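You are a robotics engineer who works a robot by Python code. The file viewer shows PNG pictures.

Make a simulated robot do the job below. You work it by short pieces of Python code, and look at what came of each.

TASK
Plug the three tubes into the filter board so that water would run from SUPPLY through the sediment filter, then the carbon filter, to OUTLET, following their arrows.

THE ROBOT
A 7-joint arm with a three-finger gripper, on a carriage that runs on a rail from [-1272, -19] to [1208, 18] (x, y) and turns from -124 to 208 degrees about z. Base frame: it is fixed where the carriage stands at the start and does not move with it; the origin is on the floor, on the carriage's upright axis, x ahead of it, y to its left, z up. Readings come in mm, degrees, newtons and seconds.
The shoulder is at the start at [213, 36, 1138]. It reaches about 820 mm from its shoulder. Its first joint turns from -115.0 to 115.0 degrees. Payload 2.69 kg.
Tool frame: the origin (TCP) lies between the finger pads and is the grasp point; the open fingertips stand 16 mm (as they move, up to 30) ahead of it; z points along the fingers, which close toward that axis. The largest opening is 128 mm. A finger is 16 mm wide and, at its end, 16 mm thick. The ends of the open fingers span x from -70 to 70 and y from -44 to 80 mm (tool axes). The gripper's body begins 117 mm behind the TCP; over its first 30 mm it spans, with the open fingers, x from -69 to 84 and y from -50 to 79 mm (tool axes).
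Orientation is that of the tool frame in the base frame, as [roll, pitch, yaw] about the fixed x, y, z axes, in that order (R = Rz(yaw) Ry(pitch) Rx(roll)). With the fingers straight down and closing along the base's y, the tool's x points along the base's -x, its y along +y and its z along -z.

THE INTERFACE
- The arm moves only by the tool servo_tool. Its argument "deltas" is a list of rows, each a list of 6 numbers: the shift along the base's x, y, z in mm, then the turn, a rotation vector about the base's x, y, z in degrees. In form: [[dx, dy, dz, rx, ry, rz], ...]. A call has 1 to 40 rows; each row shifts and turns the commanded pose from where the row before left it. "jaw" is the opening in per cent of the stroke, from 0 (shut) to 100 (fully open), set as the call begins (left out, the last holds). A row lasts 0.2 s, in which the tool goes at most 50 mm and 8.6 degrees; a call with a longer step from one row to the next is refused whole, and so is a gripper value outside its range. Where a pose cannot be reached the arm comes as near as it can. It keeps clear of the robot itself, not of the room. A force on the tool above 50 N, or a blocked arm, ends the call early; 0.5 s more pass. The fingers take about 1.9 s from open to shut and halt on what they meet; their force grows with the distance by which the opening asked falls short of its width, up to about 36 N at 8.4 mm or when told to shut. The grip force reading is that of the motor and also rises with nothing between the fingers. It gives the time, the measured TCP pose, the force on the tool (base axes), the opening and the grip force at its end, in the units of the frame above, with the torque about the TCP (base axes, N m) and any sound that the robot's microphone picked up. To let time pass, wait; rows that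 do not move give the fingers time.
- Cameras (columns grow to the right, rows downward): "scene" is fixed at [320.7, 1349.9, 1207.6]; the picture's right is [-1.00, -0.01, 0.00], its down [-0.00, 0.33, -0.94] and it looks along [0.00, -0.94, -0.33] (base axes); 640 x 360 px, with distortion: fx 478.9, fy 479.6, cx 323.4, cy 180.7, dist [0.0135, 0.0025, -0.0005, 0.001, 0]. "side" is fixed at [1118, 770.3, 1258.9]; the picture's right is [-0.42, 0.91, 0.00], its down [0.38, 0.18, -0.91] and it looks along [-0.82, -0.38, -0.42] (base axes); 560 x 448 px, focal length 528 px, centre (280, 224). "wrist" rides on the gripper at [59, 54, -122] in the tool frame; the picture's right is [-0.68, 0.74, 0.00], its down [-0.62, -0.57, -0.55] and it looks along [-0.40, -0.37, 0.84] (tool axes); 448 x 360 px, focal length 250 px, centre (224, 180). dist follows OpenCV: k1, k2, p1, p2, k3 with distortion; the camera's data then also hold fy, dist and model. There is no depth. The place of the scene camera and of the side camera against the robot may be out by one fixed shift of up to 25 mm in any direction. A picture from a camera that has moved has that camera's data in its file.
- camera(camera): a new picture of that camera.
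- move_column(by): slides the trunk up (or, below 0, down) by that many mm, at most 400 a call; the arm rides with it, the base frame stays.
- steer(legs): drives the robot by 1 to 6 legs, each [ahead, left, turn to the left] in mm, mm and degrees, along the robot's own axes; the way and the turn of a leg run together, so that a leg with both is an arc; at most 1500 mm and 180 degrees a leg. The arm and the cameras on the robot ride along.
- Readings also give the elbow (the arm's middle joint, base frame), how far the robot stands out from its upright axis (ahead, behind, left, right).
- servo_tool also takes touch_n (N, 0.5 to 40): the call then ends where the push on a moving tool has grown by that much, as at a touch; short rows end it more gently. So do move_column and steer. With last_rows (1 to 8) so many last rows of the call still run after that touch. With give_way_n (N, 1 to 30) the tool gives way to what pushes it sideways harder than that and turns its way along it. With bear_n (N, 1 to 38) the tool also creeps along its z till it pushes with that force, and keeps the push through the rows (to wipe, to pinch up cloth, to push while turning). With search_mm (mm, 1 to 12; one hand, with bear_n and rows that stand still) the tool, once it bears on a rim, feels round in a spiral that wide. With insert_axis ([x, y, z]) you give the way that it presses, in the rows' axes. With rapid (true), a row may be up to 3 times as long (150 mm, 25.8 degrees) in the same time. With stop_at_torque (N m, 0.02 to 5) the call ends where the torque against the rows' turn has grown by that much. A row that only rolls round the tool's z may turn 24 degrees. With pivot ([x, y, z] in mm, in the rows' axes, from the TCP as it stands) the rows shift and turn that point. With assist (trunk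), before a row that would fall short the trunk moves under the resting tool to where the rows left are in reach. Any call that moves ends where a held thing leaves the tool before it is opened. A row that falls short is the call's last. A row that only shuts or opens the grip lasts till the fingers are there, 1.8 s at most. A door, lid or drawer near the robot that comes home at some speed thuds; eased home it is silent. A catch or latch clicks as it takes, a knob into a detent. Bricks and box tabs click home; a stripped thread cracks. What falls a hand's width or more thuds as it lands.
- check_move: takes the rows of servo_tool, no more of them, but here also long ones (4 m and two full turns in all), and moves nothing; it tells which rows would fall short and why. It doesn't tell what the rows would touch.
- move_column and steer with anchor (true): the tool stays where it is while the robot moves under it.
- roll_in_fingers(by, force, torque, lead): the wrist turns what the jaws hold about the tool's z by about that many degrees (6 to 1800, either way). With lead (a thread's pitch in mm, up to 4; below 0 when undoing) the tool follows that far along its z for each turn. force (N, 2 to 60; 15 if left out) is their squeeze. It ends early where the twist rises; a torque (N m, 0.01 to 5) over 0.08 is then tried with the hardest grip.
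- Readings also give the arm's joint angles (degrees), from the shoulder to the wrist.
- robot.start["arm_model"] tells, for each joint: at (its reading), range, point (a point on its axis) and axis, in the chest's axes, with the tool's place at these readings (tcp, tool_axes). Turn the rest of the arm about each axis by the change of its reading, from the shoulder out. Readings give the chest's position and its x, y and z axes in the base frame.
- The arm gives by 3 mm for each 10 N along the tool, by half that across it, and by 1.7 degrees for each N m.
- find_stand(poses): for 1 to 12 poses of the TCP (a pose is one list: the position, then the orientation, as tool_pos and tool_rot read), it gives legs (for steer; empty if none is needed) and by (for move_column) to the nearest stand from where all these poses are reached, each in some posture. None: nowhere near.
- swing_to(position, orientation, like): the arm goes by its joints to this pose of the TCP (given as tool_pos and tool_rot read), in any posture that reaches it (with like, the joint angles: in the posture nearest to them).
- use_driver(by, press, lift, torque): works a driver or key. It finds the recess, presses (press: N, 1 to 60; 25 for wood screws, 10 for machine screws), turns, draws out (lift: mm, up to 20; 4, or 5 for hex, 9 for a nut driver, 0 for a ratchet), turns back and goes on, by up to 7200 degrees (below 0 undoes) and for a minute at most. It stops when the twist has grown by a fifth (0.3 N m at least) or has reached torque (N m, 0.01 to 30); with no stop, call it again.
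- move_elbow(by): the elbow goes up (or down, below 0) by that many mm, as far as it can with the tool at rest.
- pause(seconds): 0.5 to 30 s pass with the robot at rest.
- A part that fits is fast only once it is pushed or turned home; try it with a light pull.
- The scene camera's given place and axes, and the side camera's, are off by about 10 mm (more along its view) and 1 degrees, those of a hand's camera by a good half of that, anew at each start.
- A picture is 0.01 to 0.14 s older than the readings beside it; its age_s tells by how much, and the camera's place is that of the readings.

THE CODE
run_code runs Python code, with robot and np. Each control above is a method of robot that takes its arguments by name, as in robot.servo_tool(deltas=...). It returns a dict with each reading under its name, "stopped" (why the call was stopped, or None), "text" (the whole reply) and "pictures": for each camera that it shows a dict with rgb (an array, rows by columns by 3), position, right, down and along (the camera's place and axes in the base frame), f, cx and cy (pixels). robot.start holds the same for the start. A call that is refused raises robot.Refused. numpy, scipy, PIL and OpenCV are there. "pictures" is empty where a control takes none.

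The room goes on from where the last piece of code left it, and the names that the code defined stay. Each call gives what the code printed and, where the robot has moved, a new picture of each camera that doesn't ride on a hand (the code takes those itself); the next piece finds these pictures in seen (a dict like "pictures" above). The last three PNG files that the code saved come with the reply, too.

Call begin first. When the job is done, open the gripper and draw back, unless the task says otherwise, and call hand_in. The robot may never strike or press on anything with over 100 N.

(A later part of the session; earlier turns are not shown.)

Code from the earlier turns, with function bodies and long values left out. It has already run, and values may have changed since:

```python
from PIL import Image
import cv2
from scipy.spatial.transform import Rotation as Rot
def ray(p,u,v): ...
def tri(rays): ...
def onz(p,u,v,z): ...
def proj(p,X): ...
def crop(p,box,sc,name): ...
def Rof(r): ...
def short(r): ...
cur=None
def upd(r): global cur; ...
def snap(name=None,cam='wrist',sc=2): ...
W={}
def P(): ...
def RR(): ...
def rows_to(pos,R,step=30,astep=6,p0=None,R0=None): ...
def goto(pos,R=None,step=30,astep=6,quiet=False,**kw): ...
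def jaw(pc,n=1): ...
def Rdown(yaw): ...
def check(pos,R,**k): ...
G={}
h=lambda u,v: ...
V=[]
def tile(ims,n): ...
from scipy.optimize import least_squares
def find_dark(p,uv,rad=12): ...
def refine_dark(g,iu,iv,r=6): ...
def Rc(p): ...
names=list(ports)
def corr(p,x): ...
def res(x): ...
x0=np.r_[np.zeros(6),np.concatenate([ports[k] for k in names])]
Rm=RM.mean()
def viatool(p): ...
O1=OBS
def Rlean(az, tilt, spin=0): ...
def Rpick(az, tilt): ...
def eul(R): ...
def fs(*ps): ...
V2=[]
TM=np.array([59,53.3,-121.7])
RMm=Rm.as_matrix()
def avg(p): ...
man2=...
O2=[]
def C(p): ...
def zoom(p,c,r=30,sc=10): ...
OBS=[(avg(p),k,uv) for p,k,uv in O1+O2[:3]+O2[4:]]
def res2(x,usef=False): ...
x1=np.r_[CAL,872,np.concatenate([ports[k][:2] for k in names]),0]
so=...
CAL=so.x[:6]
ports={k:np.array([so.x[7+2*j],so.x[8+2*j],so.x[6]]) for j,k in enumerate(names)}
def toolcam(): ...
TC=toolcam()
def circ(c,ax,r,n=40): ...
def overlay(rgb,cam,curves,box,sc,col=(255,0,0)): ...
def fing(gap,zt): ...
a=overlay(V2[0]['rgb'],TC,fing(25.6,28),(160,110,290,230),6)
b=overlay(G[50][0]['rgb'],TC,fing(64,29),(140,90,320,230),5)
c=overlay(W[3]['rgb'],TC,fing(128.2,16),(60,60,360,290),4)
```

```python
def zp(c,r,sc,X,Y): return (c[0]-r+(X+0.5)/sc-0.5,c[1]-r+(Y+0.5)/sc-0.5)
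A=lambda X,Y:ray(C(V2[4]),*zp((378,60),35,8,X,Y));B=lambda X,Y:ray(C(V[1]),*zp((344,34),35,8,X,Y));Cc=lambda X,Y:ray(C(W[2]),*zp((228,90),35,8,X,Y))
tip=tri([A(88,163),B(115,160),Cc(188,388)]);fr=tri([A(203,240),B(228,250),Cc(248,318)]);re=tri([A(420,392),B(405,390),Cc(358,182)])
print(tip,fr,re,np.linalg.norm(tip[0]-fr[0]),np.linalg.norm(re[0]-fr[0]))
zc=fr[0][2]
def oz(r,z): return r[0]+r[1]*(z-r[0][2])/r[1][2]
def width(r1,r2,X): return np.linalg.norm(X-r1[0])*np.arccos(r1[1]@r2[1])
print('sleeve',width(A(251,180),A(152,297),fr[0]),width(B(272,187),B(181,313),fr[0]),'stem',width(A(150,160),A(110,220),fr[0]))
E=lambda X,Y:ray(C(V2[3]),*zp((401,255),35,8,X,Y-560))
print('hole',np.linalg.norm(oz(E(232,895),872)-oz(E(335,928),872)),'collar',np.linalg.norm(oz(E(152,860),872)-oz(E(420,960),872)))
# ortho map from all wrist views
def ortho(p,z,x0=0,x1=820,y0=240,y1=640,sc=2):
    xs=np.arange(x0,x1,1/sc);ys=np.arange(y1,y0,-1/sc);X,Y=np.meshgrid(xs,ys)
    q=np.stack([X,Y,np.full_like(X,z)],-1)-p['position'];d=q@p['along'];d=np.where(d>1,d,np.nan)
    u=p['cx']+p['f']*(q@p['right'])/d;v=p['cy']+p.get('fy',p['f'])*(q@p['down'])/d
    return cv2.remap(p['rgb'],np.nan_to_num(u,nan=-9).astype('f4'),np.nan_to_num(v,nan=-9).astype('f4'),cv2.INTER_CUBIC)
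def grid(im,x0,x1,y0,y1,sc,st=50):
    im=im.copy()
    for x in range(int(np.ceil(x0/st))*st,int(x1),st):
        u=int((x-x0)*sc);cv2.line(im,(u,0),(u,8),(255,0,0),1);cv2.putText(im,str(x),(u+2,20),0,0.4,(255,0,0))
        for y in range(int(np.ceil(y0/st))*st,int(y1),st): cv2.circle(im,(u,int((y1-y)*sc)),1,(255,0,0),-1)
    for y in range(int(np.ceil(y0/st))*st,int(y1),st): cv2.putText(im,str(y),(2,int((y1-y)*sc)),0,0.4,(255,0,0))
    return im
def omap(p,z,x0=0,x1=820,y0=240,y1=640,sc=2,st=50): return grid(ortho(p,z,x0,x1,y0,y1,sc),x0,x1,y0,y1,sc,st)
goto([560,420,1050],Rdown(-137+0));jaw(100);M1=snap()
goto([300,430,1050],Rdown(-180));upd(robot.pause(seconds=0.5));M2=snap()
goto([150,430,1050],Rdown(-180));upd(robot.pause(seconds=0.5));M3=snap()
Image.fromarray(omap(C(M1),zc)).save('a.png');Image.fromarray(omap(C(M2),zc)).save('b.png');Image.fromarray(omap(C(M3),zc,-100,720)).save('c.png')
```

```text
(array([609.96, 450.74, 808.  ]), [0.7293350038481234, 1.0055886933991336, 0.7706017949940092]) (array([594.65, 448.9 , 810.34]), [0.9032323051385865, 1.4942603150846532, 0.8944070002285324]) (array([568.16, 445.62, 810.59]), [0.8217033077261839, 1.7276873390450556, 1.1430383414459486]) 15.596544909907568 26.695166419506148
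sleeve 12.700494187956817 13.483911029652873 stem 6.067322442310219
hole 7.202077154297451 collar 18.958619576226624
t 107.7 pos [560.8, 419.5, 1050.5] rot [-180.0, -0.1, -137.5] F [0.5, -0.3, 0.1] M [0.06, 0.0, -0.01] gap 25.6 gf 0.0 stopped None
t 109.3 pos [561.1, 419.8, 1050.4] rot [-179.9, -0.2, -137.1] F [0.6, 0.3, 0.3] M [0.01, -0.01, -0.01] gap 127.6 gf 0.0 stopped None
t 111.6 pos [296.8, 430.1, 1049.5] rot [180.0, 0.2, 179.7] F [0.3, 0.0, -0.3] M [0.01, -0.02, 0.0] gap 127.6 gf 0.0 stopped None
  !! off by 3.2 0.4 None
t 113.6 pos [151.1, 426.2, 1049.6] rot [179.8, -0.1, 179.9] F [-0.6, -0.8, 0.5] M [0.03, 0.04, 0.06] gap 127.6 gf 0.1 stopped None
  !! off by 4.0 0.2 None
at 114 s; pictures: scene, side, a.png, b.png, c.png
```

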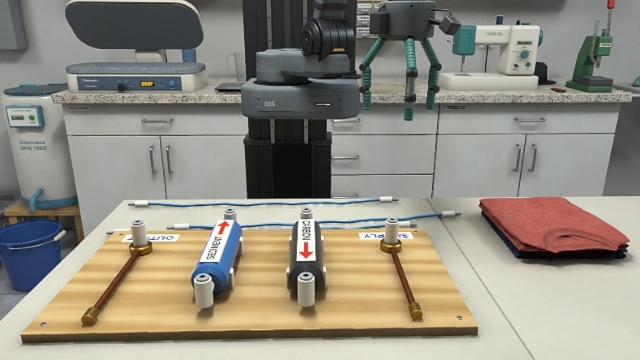

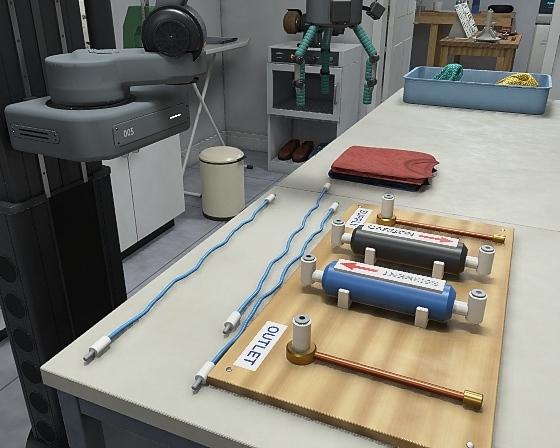

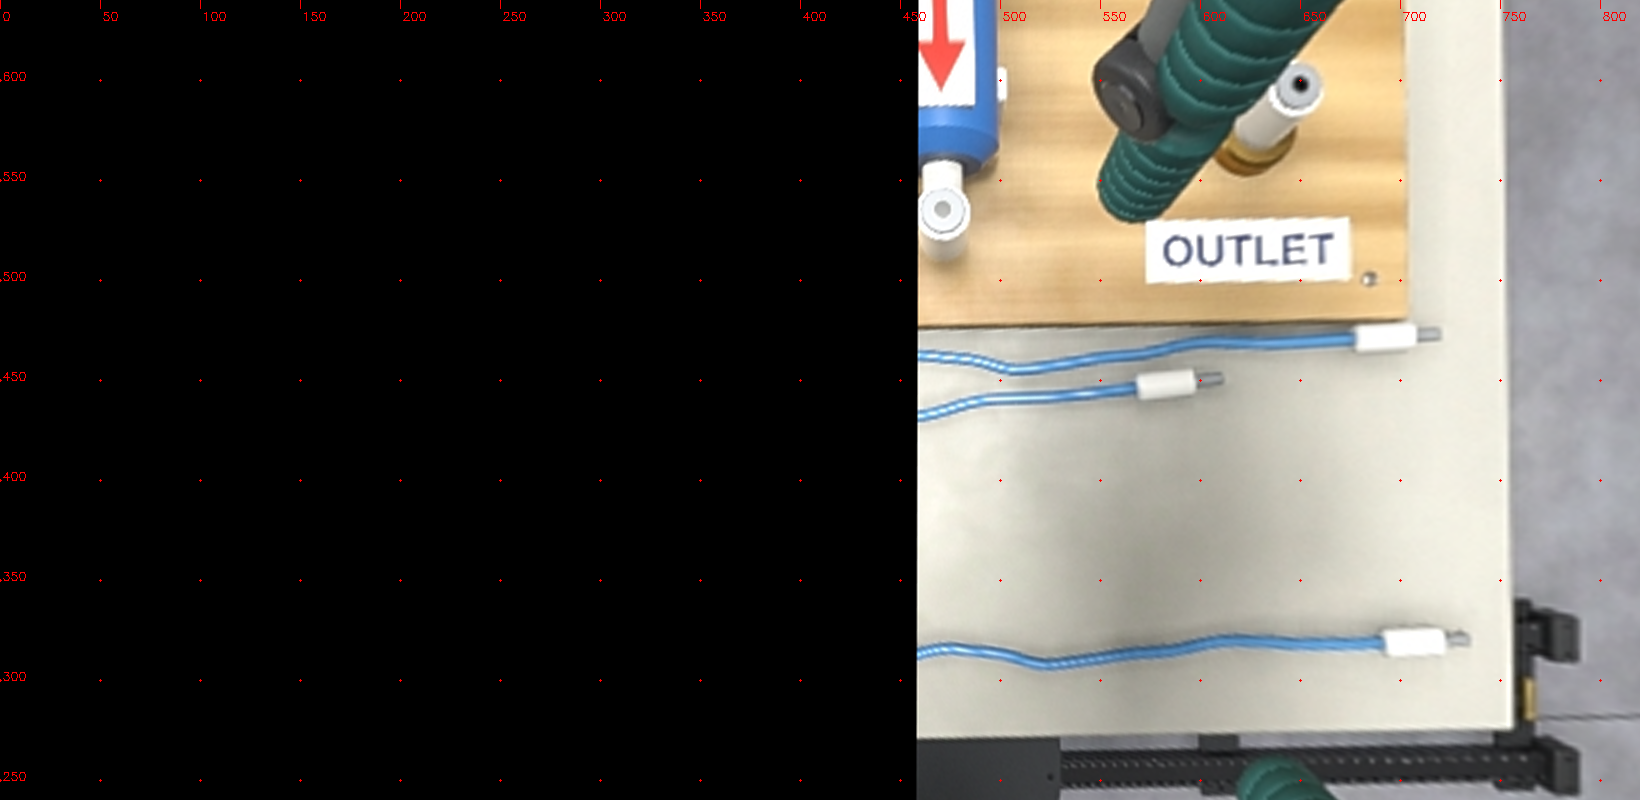

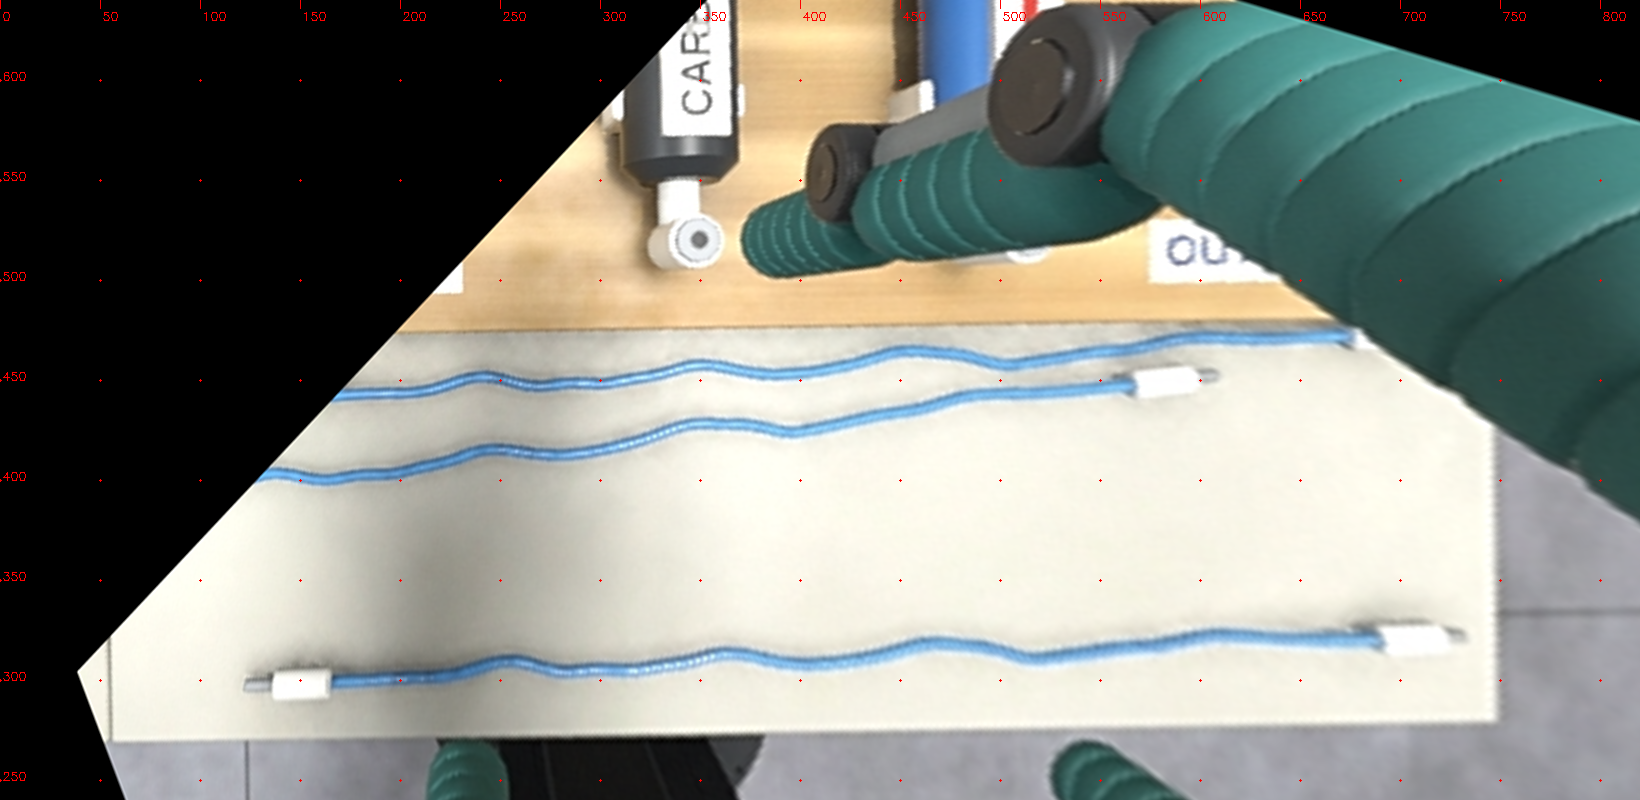

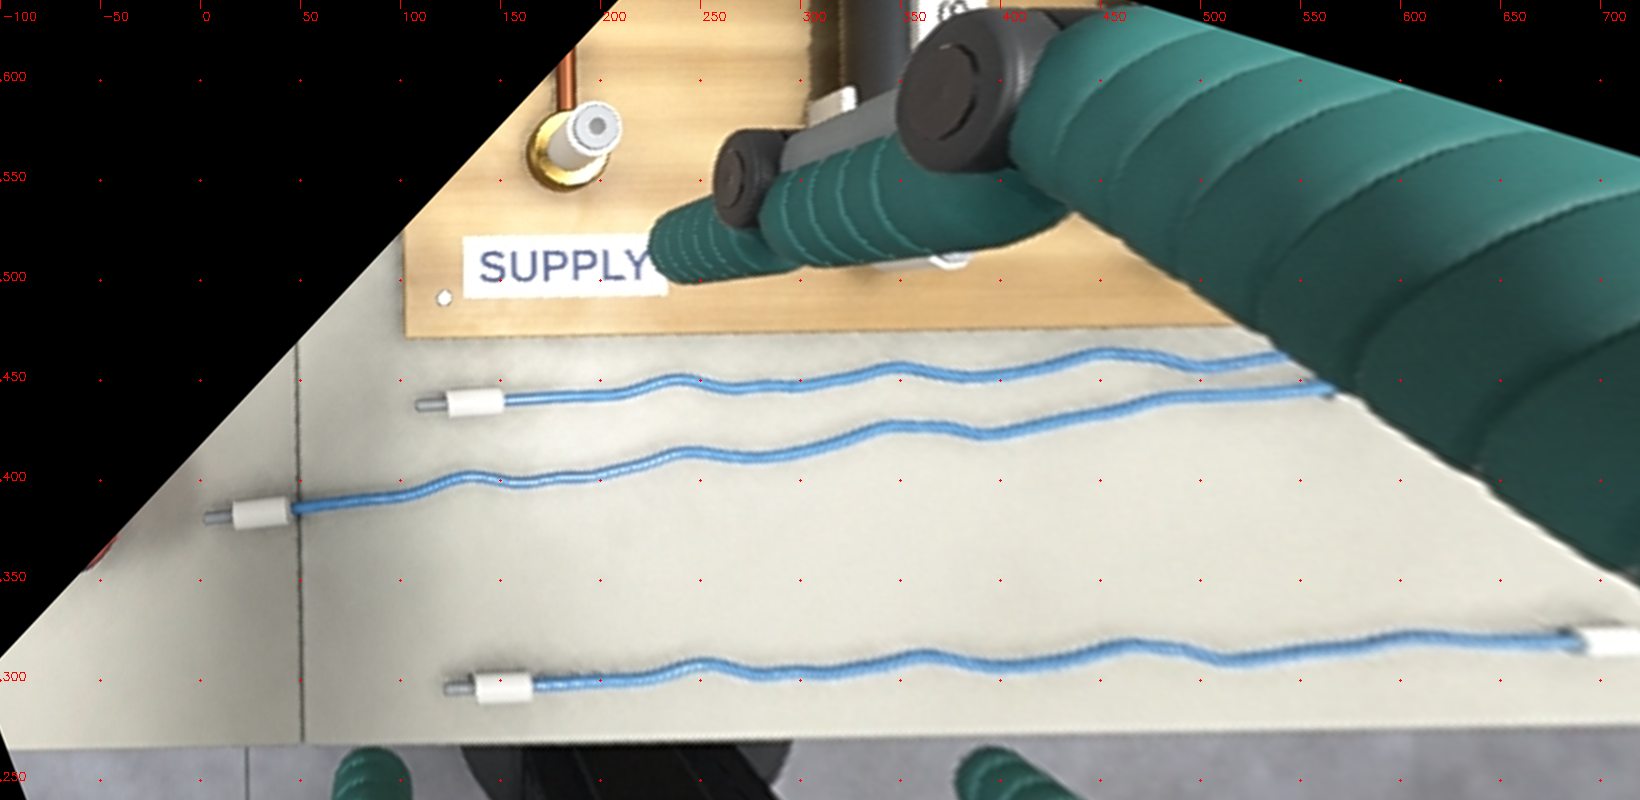

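```python
ZP=810.0
def dirv(az): return np.array([np.cos(np.radians(az)),np.sin(np.radians(az)),0])
PIN=np.array([0,-8.66,24.0])   # pinch point in the pinch frame
def Sp(spin): return Rot.from_euler('z',spin,degrees=True).as_matrix()
def pickpose(front,az,spin=0,back=20,th=45,dz=0):
    Gm=Rpick(az,th);pp=np.array([front[0],front[1],ZP+dz])-back*dirv(az)
    return pp-Gm@PIN,Gm@Sp(spin)
def plugcurves(front,a):
    front=np.array(front,float);a=np.array(a,float)
    return [circ(front,a,7),circ(front-28*a,a,7),circ(front+15*a,a,3.2),np.array([front-28*a,front+15*a])]
r=upd(robot.move_column(by=80));short(r)
jaw(25)
p,R=pickpose([16,382],186.5,dz=60)
print(p,eul(R))
check(p,R)
check([180,562,960],Rlean(225,45),p0=p,R0=R) if False else None
print(fs((p-[0,0,60],R),([170,550,900],Rlean(225,45))))
```

```text
t 115.6 pos [150.2, 427.1, 1129.9] rot [179.8, -0.2, 179.9] F [-0.3, -0.1, 0.4] M [0.0, 0.0, -0.01] gap 127.6 gf 0.0 stopped None
t 117.2 pos [150.4, 427.0, 1130.2] rot [179.8, -0.2, 179.9] F [0.0, 0.7, -0.3] M [-0.02, 0.02, 0.0] gap 31.5 gf 0.0 stopped None
[ 46.65 385.49 893.09] [135.0, 1.2722218725854067e-14, -83.50000000000001]
every row is in reach
legs: []
by: 0.0
at 117 s; pictures: scene, side
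```

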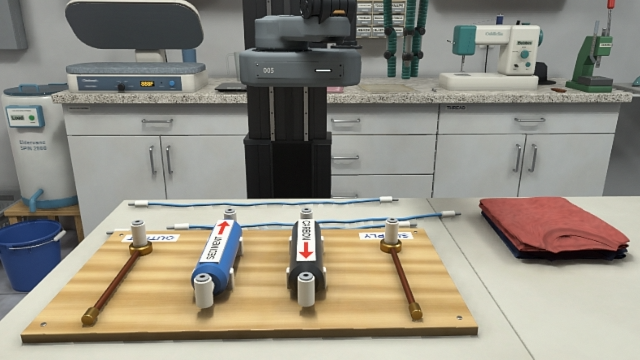

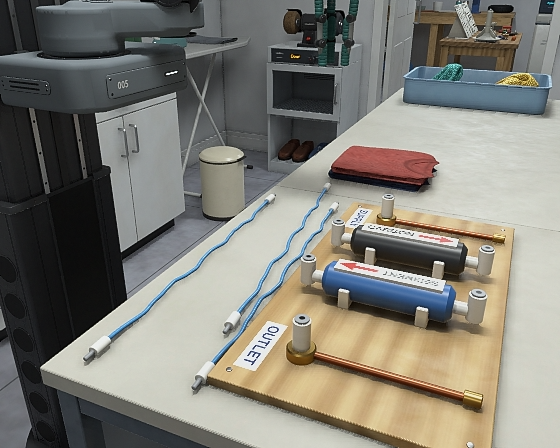

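```python
def settle():
    return upd(robot.pause(seconds=0.5))
goto([70,360,1000],Rdown(-150),quiet=True)
goto([60,365,885],Rdown(-130));settle();a1=snap()
goto(p+[0,0,20],R,quiet=True);goto(p-[0,0,25],R);settle();a2=snap('w');print(cur['text'])
def oplug(ps,front,az,z=None,half=35,sc=10,name='a.png'):
    z=ZP if z is None else z
    c=np.array(front[:2])-7*dirv(az)[:2];x0,x1,y0,y1=[int(round(t)) for t in (c[0]-half,c[0]+half,c[1]-half,c[1]+half)]
    out=[]
    for q in ps:
        cam=C(q);im=grid(ortho(cam,z,x0,x1,y0,y1,sc),x0,x1,y0,y1,sc,10)
        for cu in plugcurves([front[0],front[1],z],dirv(az)):
            o=cam['position'];g=o+(cu-o)*((z-o[2])/(cu[:,2]-o[2]))[:,None]
            pts=np.c_[(g[:,0]-x0)*sc,(y1-g[:,1])*sc]
            cv2.polylines(im,[np.round(pts*16).astype(np.int32)],False,(255,0,0),1,cv2.LINE_AA,4)
        out.append(im)
    Image.fromarray(np.hstack(out)).save(name)
oplug([a1,a2],[16,382],186.5)
```

```text
!! off by 2.5 0.2 None
t 120.5 pos [61.1, 362.5, 882.4] rot [179.9, -0.1, -130.2] F [0.6, -0.2, -0.1] M [0.0, -0.02, -0.01] gap 31.5 gf 0.0 stopped None
  !! off by 3.8 0.2 None
t 125.4 pos [47.4, 387.5, 868.3] rot [134.9, 0.0, -83.3] F [0.4, 0.2, 0.2] M [0.0, 0.0, -0.04] gap 31.5 gf 0.1 stopped None
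  !! off by 2.2 0.2 None
clock: 125.9
tool_pos: [47.6, 387.4, 868.2]
tool_rot: [135.0, 0.2, -83.4]
contact_force: [0.0, -0.6, -0.5]
mean force: [0.56, 0.12, 0.09]
moment: [0.01, -0.01, -0.02]
finger_gap: 31.5
gripper_force: 0.0
joint angles: [80.4, -125.7, 79.2, 67.3, 76.5, 39.7, -49.1]
elbow: [355.3, 293.7, 1242.1]
trunk travel left (down, up): [-839.0, 151.0]
robot x, y, heading: [399.2, 6.8, 88.5]
stands out: [461.0, 218.0, 1882.0, 1025.0]
chest position: [397.2, 5.9, 1221.7]
chest axes: [[0.0228, 0.9997, 0.0], [-0.9997, 0.0228, 0.0], [0.0, 0.0, 1.0]]
at 126 s; pictures: scene, side, w.png, a.png
```

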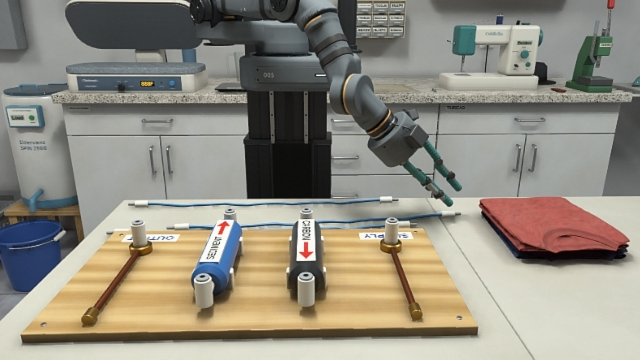

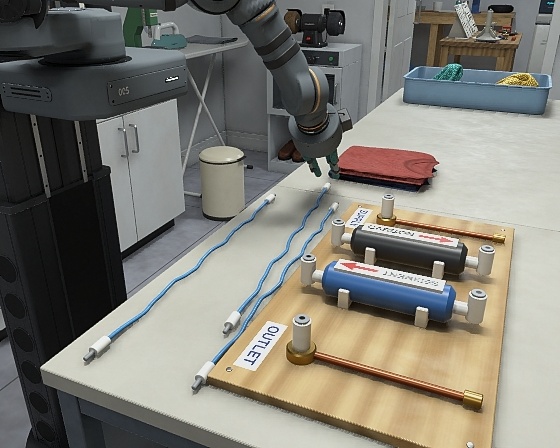

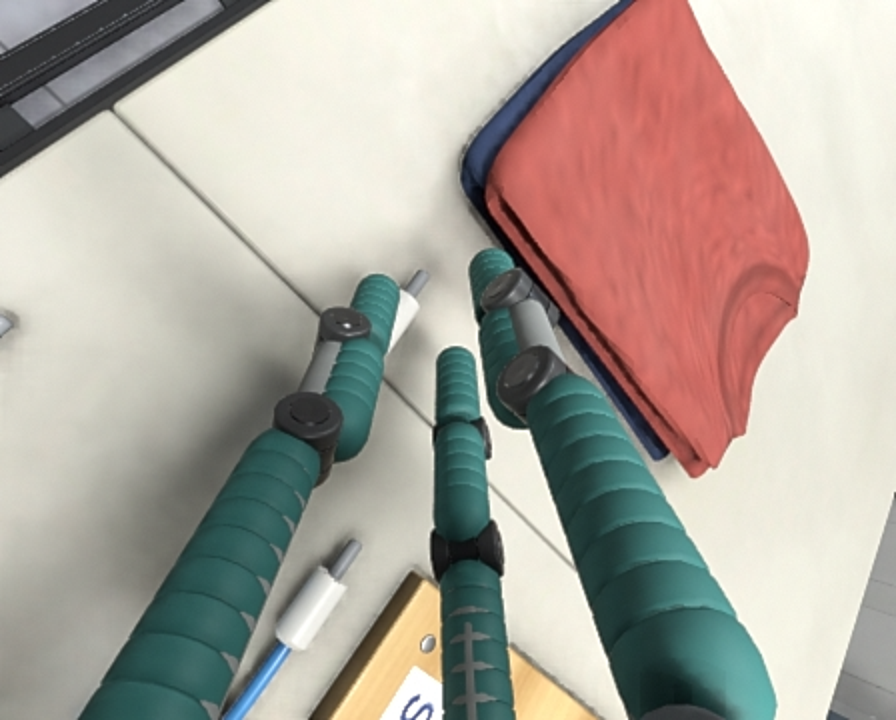

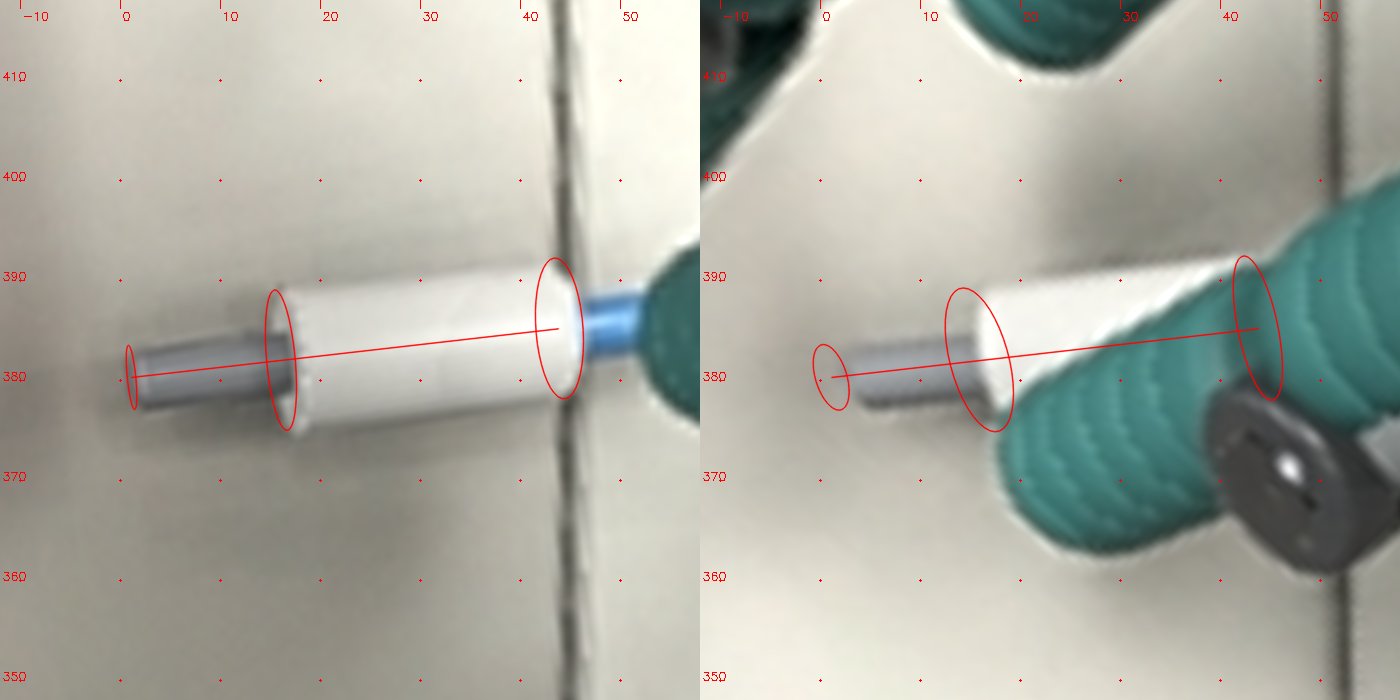

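```python
def est():
    # tool pose from the mean of the pose reading and the wrist camera's reported place
    q=snap();Rt=Rot.from_matrix([q['tR'],Rc(q)@RMm.T]).mean().as_matrix()
    return (q['tp']+q['position']-Rc(q)@RMm.T@TM)/2,Rt,q
def step(d,rv=(0,0,0),n=1,hold=0,**kw):
    rows=[[float(x)/n for x in list(d)+list(rv)]]*n+[[0.]*6]*hold
    return upd(robot.servo_tool(deltas=rows,**kw))
def fine(pos,R,it=2,tol=0.7,**kw):
    for i in range(it):
        pe,Re,q=est();d=np.array(pos)-pe;rv=Rot.from_matrix(R@Re.T).as_rotvec(degrees=True)
        if np.linalg.norm(d)<tol and np.linalg.norm(rv)<0.4:break
        n=int(max(1,np.ceil(np.linalg.norm(d)/12),np.ceil(np.linalg.norm(rv)/4)))
        g=1 if i==0 else 0.7
        step(d*g,rv*g,n,hold=2,**kw)
    pe,Re,q=est();print('fine err',pe-pos,Rot.from_matrix(Re@R.T).as_rotvec(degrees=True),'F',cur['contact_force'],cur['stopped'])
    return q
def inhand(q,curves=(),name='w.png',box=(165,105,275,215),sc=8):
    Image.fromarray(overlay(q['rgb'],TC,curves,box,sc)).save(name)
jaw(21)
p,R=pickpose([17.5,382],186.5)
q=fine(p+[0,0,14],R)
oplug([q],[17.5,382],186.5,name='a.png')
r=step([0,0,-24],n=24,touch_n=3);print(r['text'])
settle();pe,Re,q=est();print(pe,pe-p,cur.get('mean force'))
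inhand(q,plugcurves(PIN+20*np.array([0,.7071,.7071]),[0,.7071,.7071]))
```

```text
t 126.5 pos [47.6, 387.4, 868.2] rot [135.0, 0.2, -83.4] F [-0.2, 0.5, -0.8] M [-0.05, 0.02, -0.04] gap 26.9 gf 1.0 stopped None
fine err [-0.12 -0.39  0.32] [-0.54 -0.08  0.09] F [-0.1, -0.2, -0.6] None
clock: 131.7
tool_pos: [46.3, 386.8, 833.3]
tool_rot: [135.1, -0.3, -83.4]
contact_force: [0.0, -0.4, 1.4]
moment: [0.01, 0.02, 0.04]
finger_gap: 26.2
gripper_force: 0.1
joint angles: [78.4, -124.1, 85.3, 62.6, 78.4, 39.8, -51.0]
elbow: [354.3, 300.6, 1212.5]
joints allow a turn about the tool's z of: [300.0, -140.0]
trunk travel left (down, up): [-839.0, 151.0]
robot x, y, heading: [399.2, 6.8, 88.5]
stands out: [462.0, 218.0, 1882.0, 1025.0]
chest position: [397.3, 5.7, 1221.7]
chest axes: [[0.0228, 0.9997, 0.0001], [-0.9997, 0.0228, 0.0001], [0.0001, -0.0001, 1.0]]
stopped in row 15: the force on the tool changed by as much as was asked; the commanded pose now lies on the row's line, as far along as the tool got
[ 46.68 386.44 833.49] [-1.47  0.95  0.4 ] [-0.17, -0.39, 0.85]
at 132 s; pictures: scene, side, a.png, w.png
```

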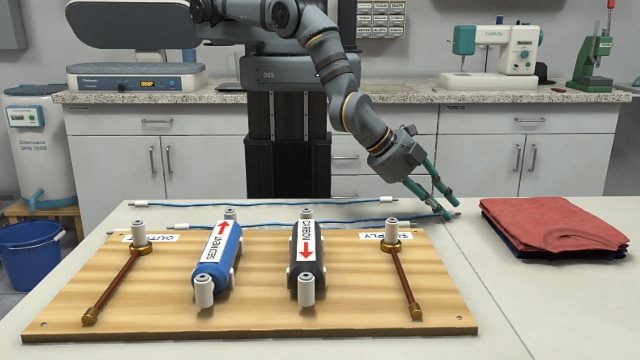

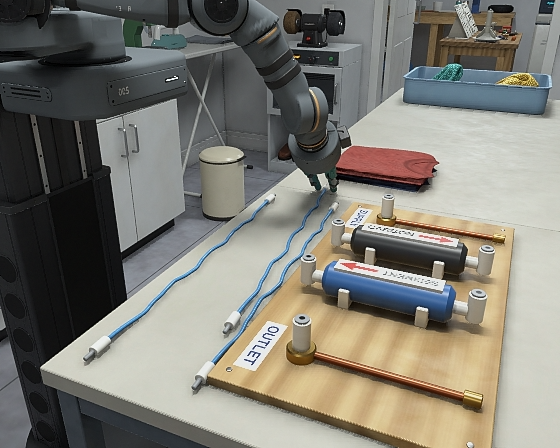

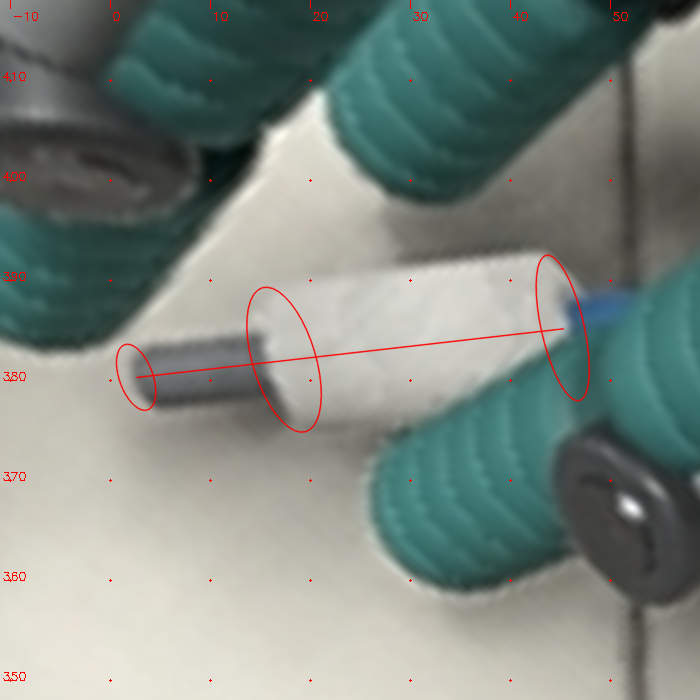

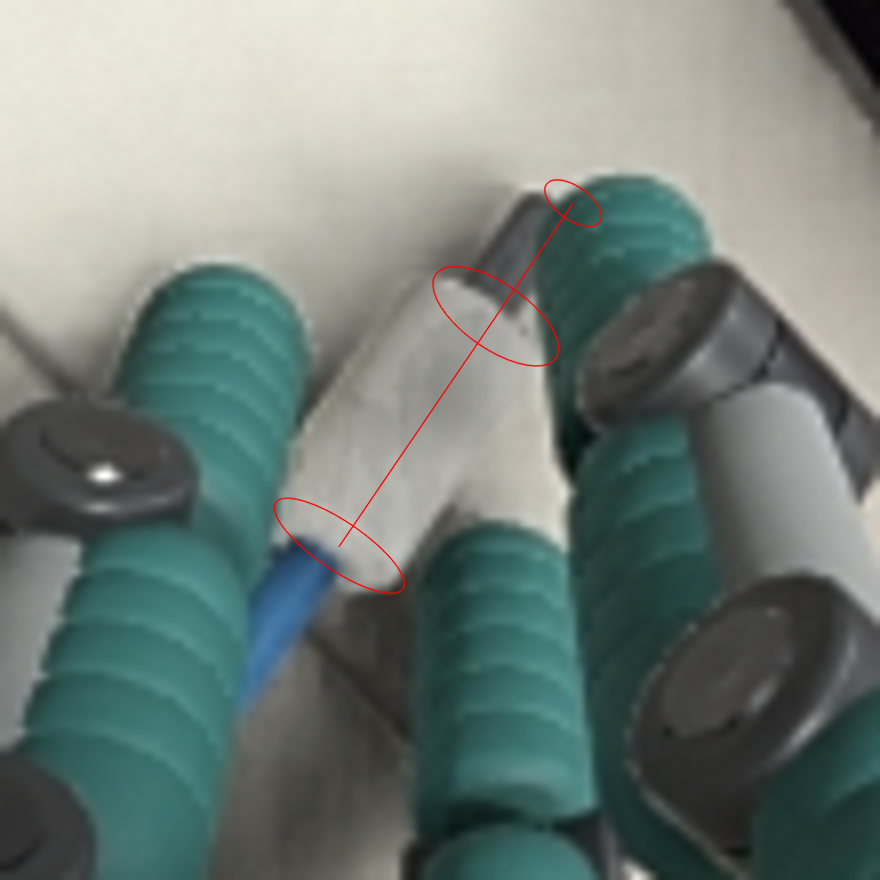

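```python
A0=np.array([0,.7071,.7071])
step([0,0,1.5],hold=1);step([1.5,-0.8,0],hold=1)
jaw(17.5,2)
r=step([0,0,-5],n=10,touch_n=3);short(r)
r=step([0,0,-0.7],hold=3);short(r)
r=jaw(12,4);r=jaw(0,4);print(r['text'])
pe,Re,q=est();print(pe-p)
inhand(q,plugcurves(PIN+20*A0,A0))
```

```text
t 134.0 pos [48.9, 385.4, 835.3] rot [135.0, -0.3, -83.5] F [-0.1, 0.5, 0.4] M [-0.01, 0.0, 0.02] gap 22.5 gf 0.2 stopped None
t 136.2 pos [49.3, 385.7, 833.0] rot [135.0, -0.3, -83.5] F [-0.9, 0.5, 1.3] M [0.0, 0.0, 0.01] gap 22.6 gf 0.1 stopped stopped in row 8: the force on the tool changed by as much as was asked; the commanded pose now lies on the row's line, as far along as the tool got
t 137.0 pos [49.4, 385.9, 832.8] rot [134.9, -0.3, -83.5] F [-0.1, 0.2, 2.1] M [0.04, 0.04, -0.02] gap 22.6 gf 0.0 stopped None
t 138.2 pos [49.3, 385.7, 831.4] rot [134.9, -0.3, -83.5] F [-1.0, 0.3, 0.4] M [0.04, 0.0, 0.0] gap 18.5 gf 9.6 stopped None
t 144.0 pos [48.9, 385.5, 831.3] rot [134.9, -0.3, -83.5] F [0.4, 0.3, 0.3] M [-0.03, -0.01, 0.02] gap 16.9 gf 36.0 stopped None
clock: 144.0
tool_pos: [48.9, 385.5, 831.3]
tool_rot: [134.9, -0.3, -83.5]
contact_force: [0.4, 0.3, 0.3]
mean force: [-0.09, -0.12, -0.01]
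moment: [-0.03, -0.01, 0.02]
finger_gap: 16.9
gripper_force: 36.0
joint angles: [79.2, -124.6, 85.6, 62.6, 78.9, 39.9, -51.7]
elbow: [353.3, 298.8, 1208.1]
joints allow a turn about the tool's z of: [300.0, -140.0]
trunk travel left (down, up): [-839.0, 151.0]
robot x, y, heading: [399.2, 6.8, 88.5]
stands out: [461.0, 218.0, 1882.0, 1025.0]
chest position: [397.2, 5.8, 1221.7]
chest axes: [[0.0228, 0.9997, 0.0], [-0.9997, 0.0228, 0.0], [0.0, 0.0, 1.0]]
[ 1.39 -0.24 -1.88]
at 144 s; pictures: scene, side, w.png
```

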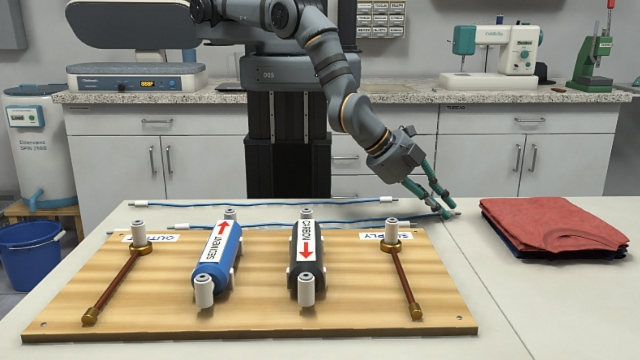

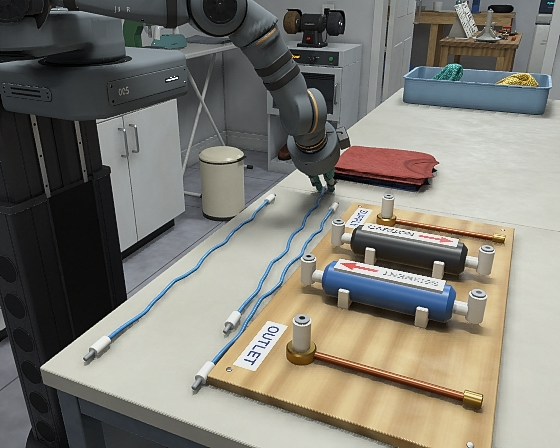

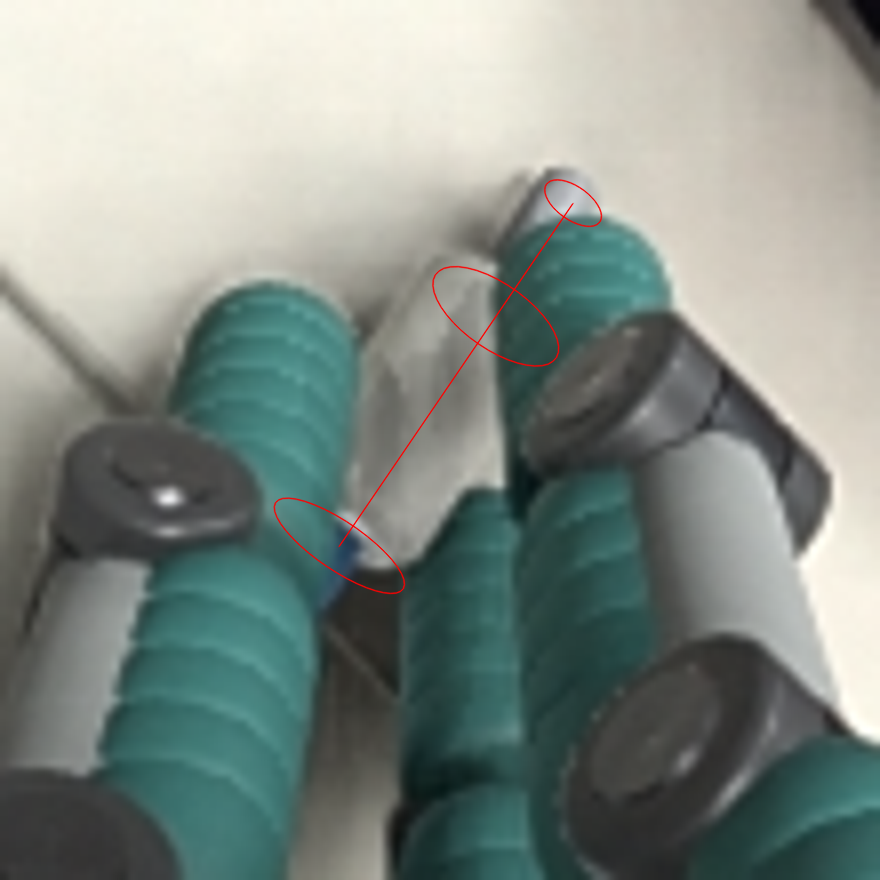

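```python
r=step([0,0,15],n=5,hold=2);short(r);q1=snap()
r=step([15,0,85],n=10,hold=3);short(r);q2=snap()
cv=plugcurves(PIN+20*A0,A0)
Image.fromarray(np.hstack([overlay(x['rgb'],TC,cv,(165,105,275,215),7) for x in (q1,q2)])).save('w.png')
def fixed(X=None,name='f.png',r=(50,40),sc=8):
    X=P() if X is None else X;out=[]
    for cam in ('scene','side'):
        d=snap(cam=cam);u,v=proj(d,X).astype(int)
        out.append(np.array(Image.fromarray(d['rgb']).crop((u-r[0],v-r[1],u+r[0],v+r[1])).resize((2*r[0]*sc,2*r[1]*sc),Image.BICUBIC)))
    Image.fromarray(np.hstack(out)).save(name)
fixed(P()-[0,0,15])
```

```text
t 147.5 pos [49.7, 384.4, 847.1] rot [134.9, -0.3, -83.5] F [-0.5, 0.1, 0.2] M [0.02, -0.02, -0.02] gap 16.9 gf 36.1 stopped None
t 150.2 pos [63.7, 383.1, 932.6] rot [134.9, -0.3, -83.5] F [0.4, 0.2, -0.3] M [-0.02, -0.03, -0.01] gap 16.9 gf 36.1 stopped None
at 151 s; pictures: scene, side, w.png, f.png
```

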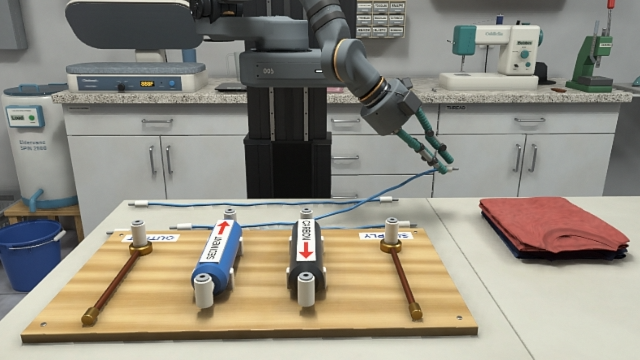

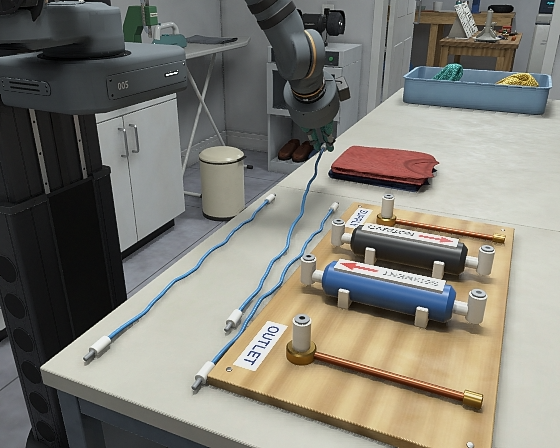

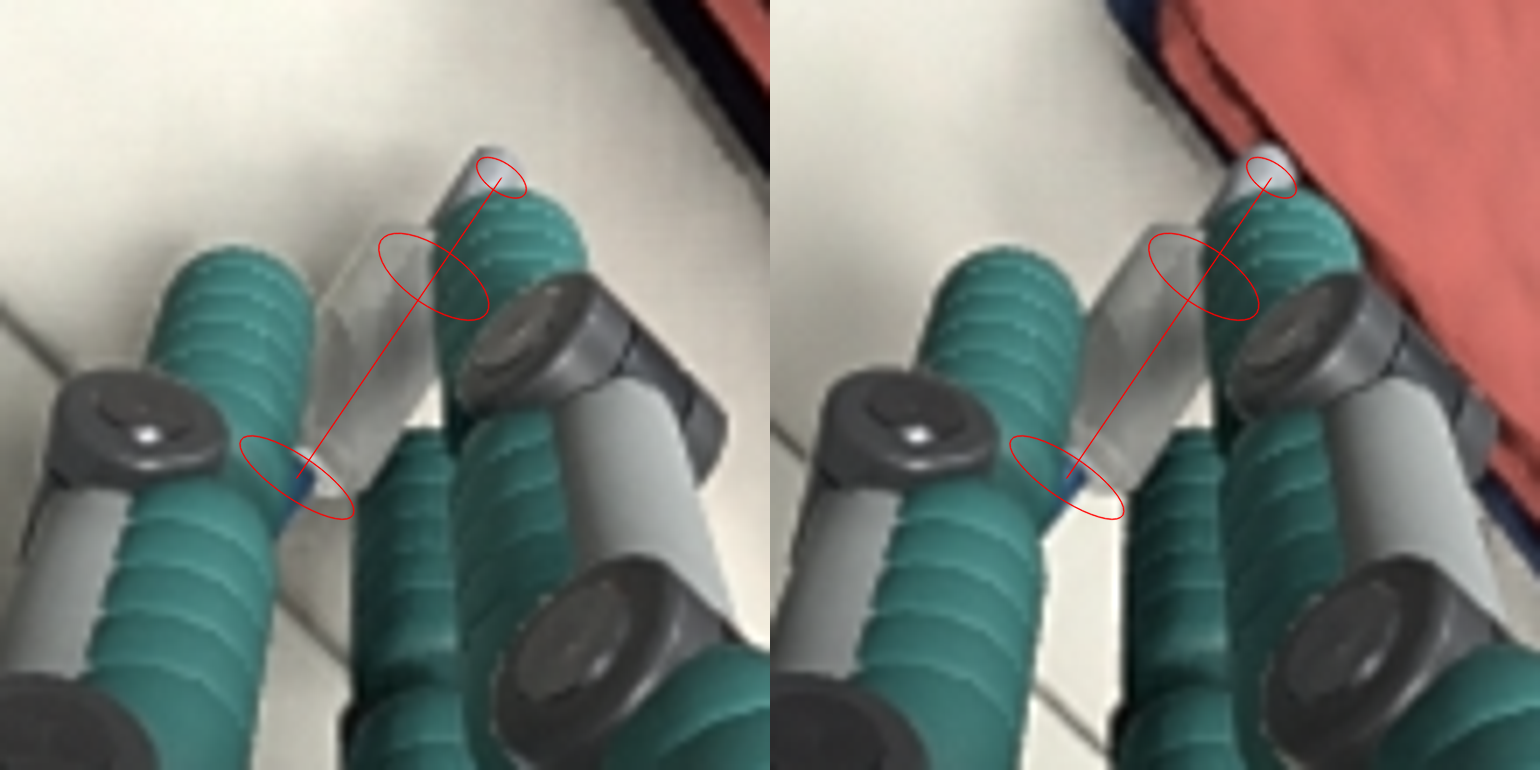

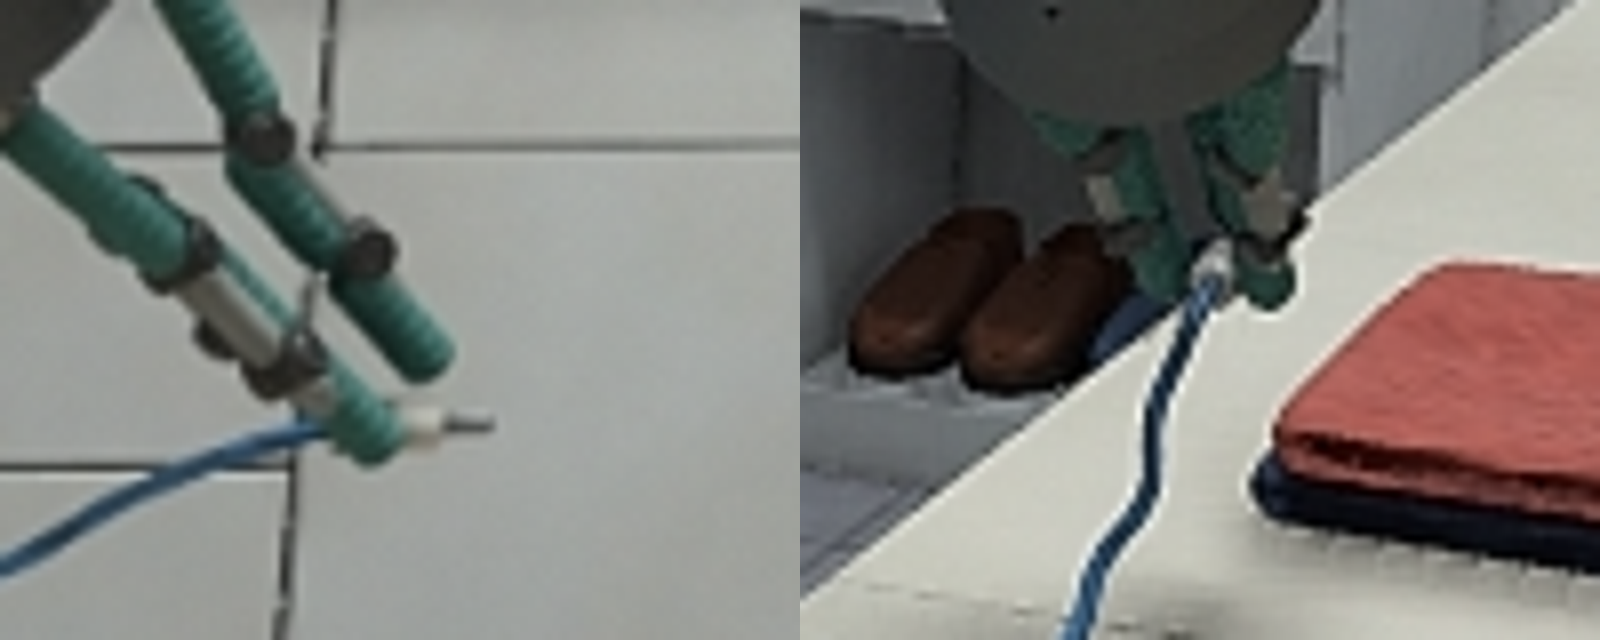

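```python
def pinchpos(spin=0): return P()+RR()@Sp(spin).T@PIN
def pinch_rows(way,spin=0,step=15,astep=4):
    # way: list of (pinch point, tool orientation); turns are made about the pinch point
    off=Sp(spin).T@PIN;p0=P();R0=RR();c0=p0+R0@off;rows=[];pl,Rl=p0,R0
    for c1,R1 in way:
        c1=np.array(c1,float);rv=Rot.from_matrix(R1@R0.T).as_rotvec(degrees=True)
        n=int(max(1,np.ceil(np.linalg.norm(c1-c0)/step),np.ceil(np.linalg.norm(rv)/astep)))
        for i in range(1,n+1):
            Ri=Rot.from_rotvec(rv*i/n,degrees=True).as_matrix()@R0;pi=c0+(c1-c0)*i/n-Ri@off
            rows.append([float(x) for x in np.r_[pi-pl,rv/n]]);pl=pi
        c0,R0=c1,R1
    return rows
def run(rows,chk=True,**kw):
    for i in range(0,len(rows),40):
        if chk:
            t=robot.check_move(deltas=rows[i:i+40])['text']
            if 'every row is in reach' not in t: print(t);return None
        r=upd(robot.servo_tool(deltas=rows[i:i+40],**kw))
        if r['stopped']:break
    short(r);print('  joints',r['joint angles'],'elbow',r['elbow']);return r
rows=pinch_rows([([70,385,925],Rlean(186.5,0)),([110,400,935],Rlean(190,45))])
run(rows);q=snap();inhand(q,cv);fixed(P()-[0,0,15])
```

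```text
t 158.0 pos [87.7, 397.1, 944.0] rot [-134.7, 0.0, -80.1] F [0.3, -0.7, -0.3] M [0.06, 0.06, 0.04] gap 16.9 gf 35.9 stopped None
  joints [-40.4, -27.6, 66.9, 77.3, -50.9, 92.0, 43.6] elbow [45.7, 299.1, 1310.7]
at 158 s; pictures: scene, side, w.png, f.png
```

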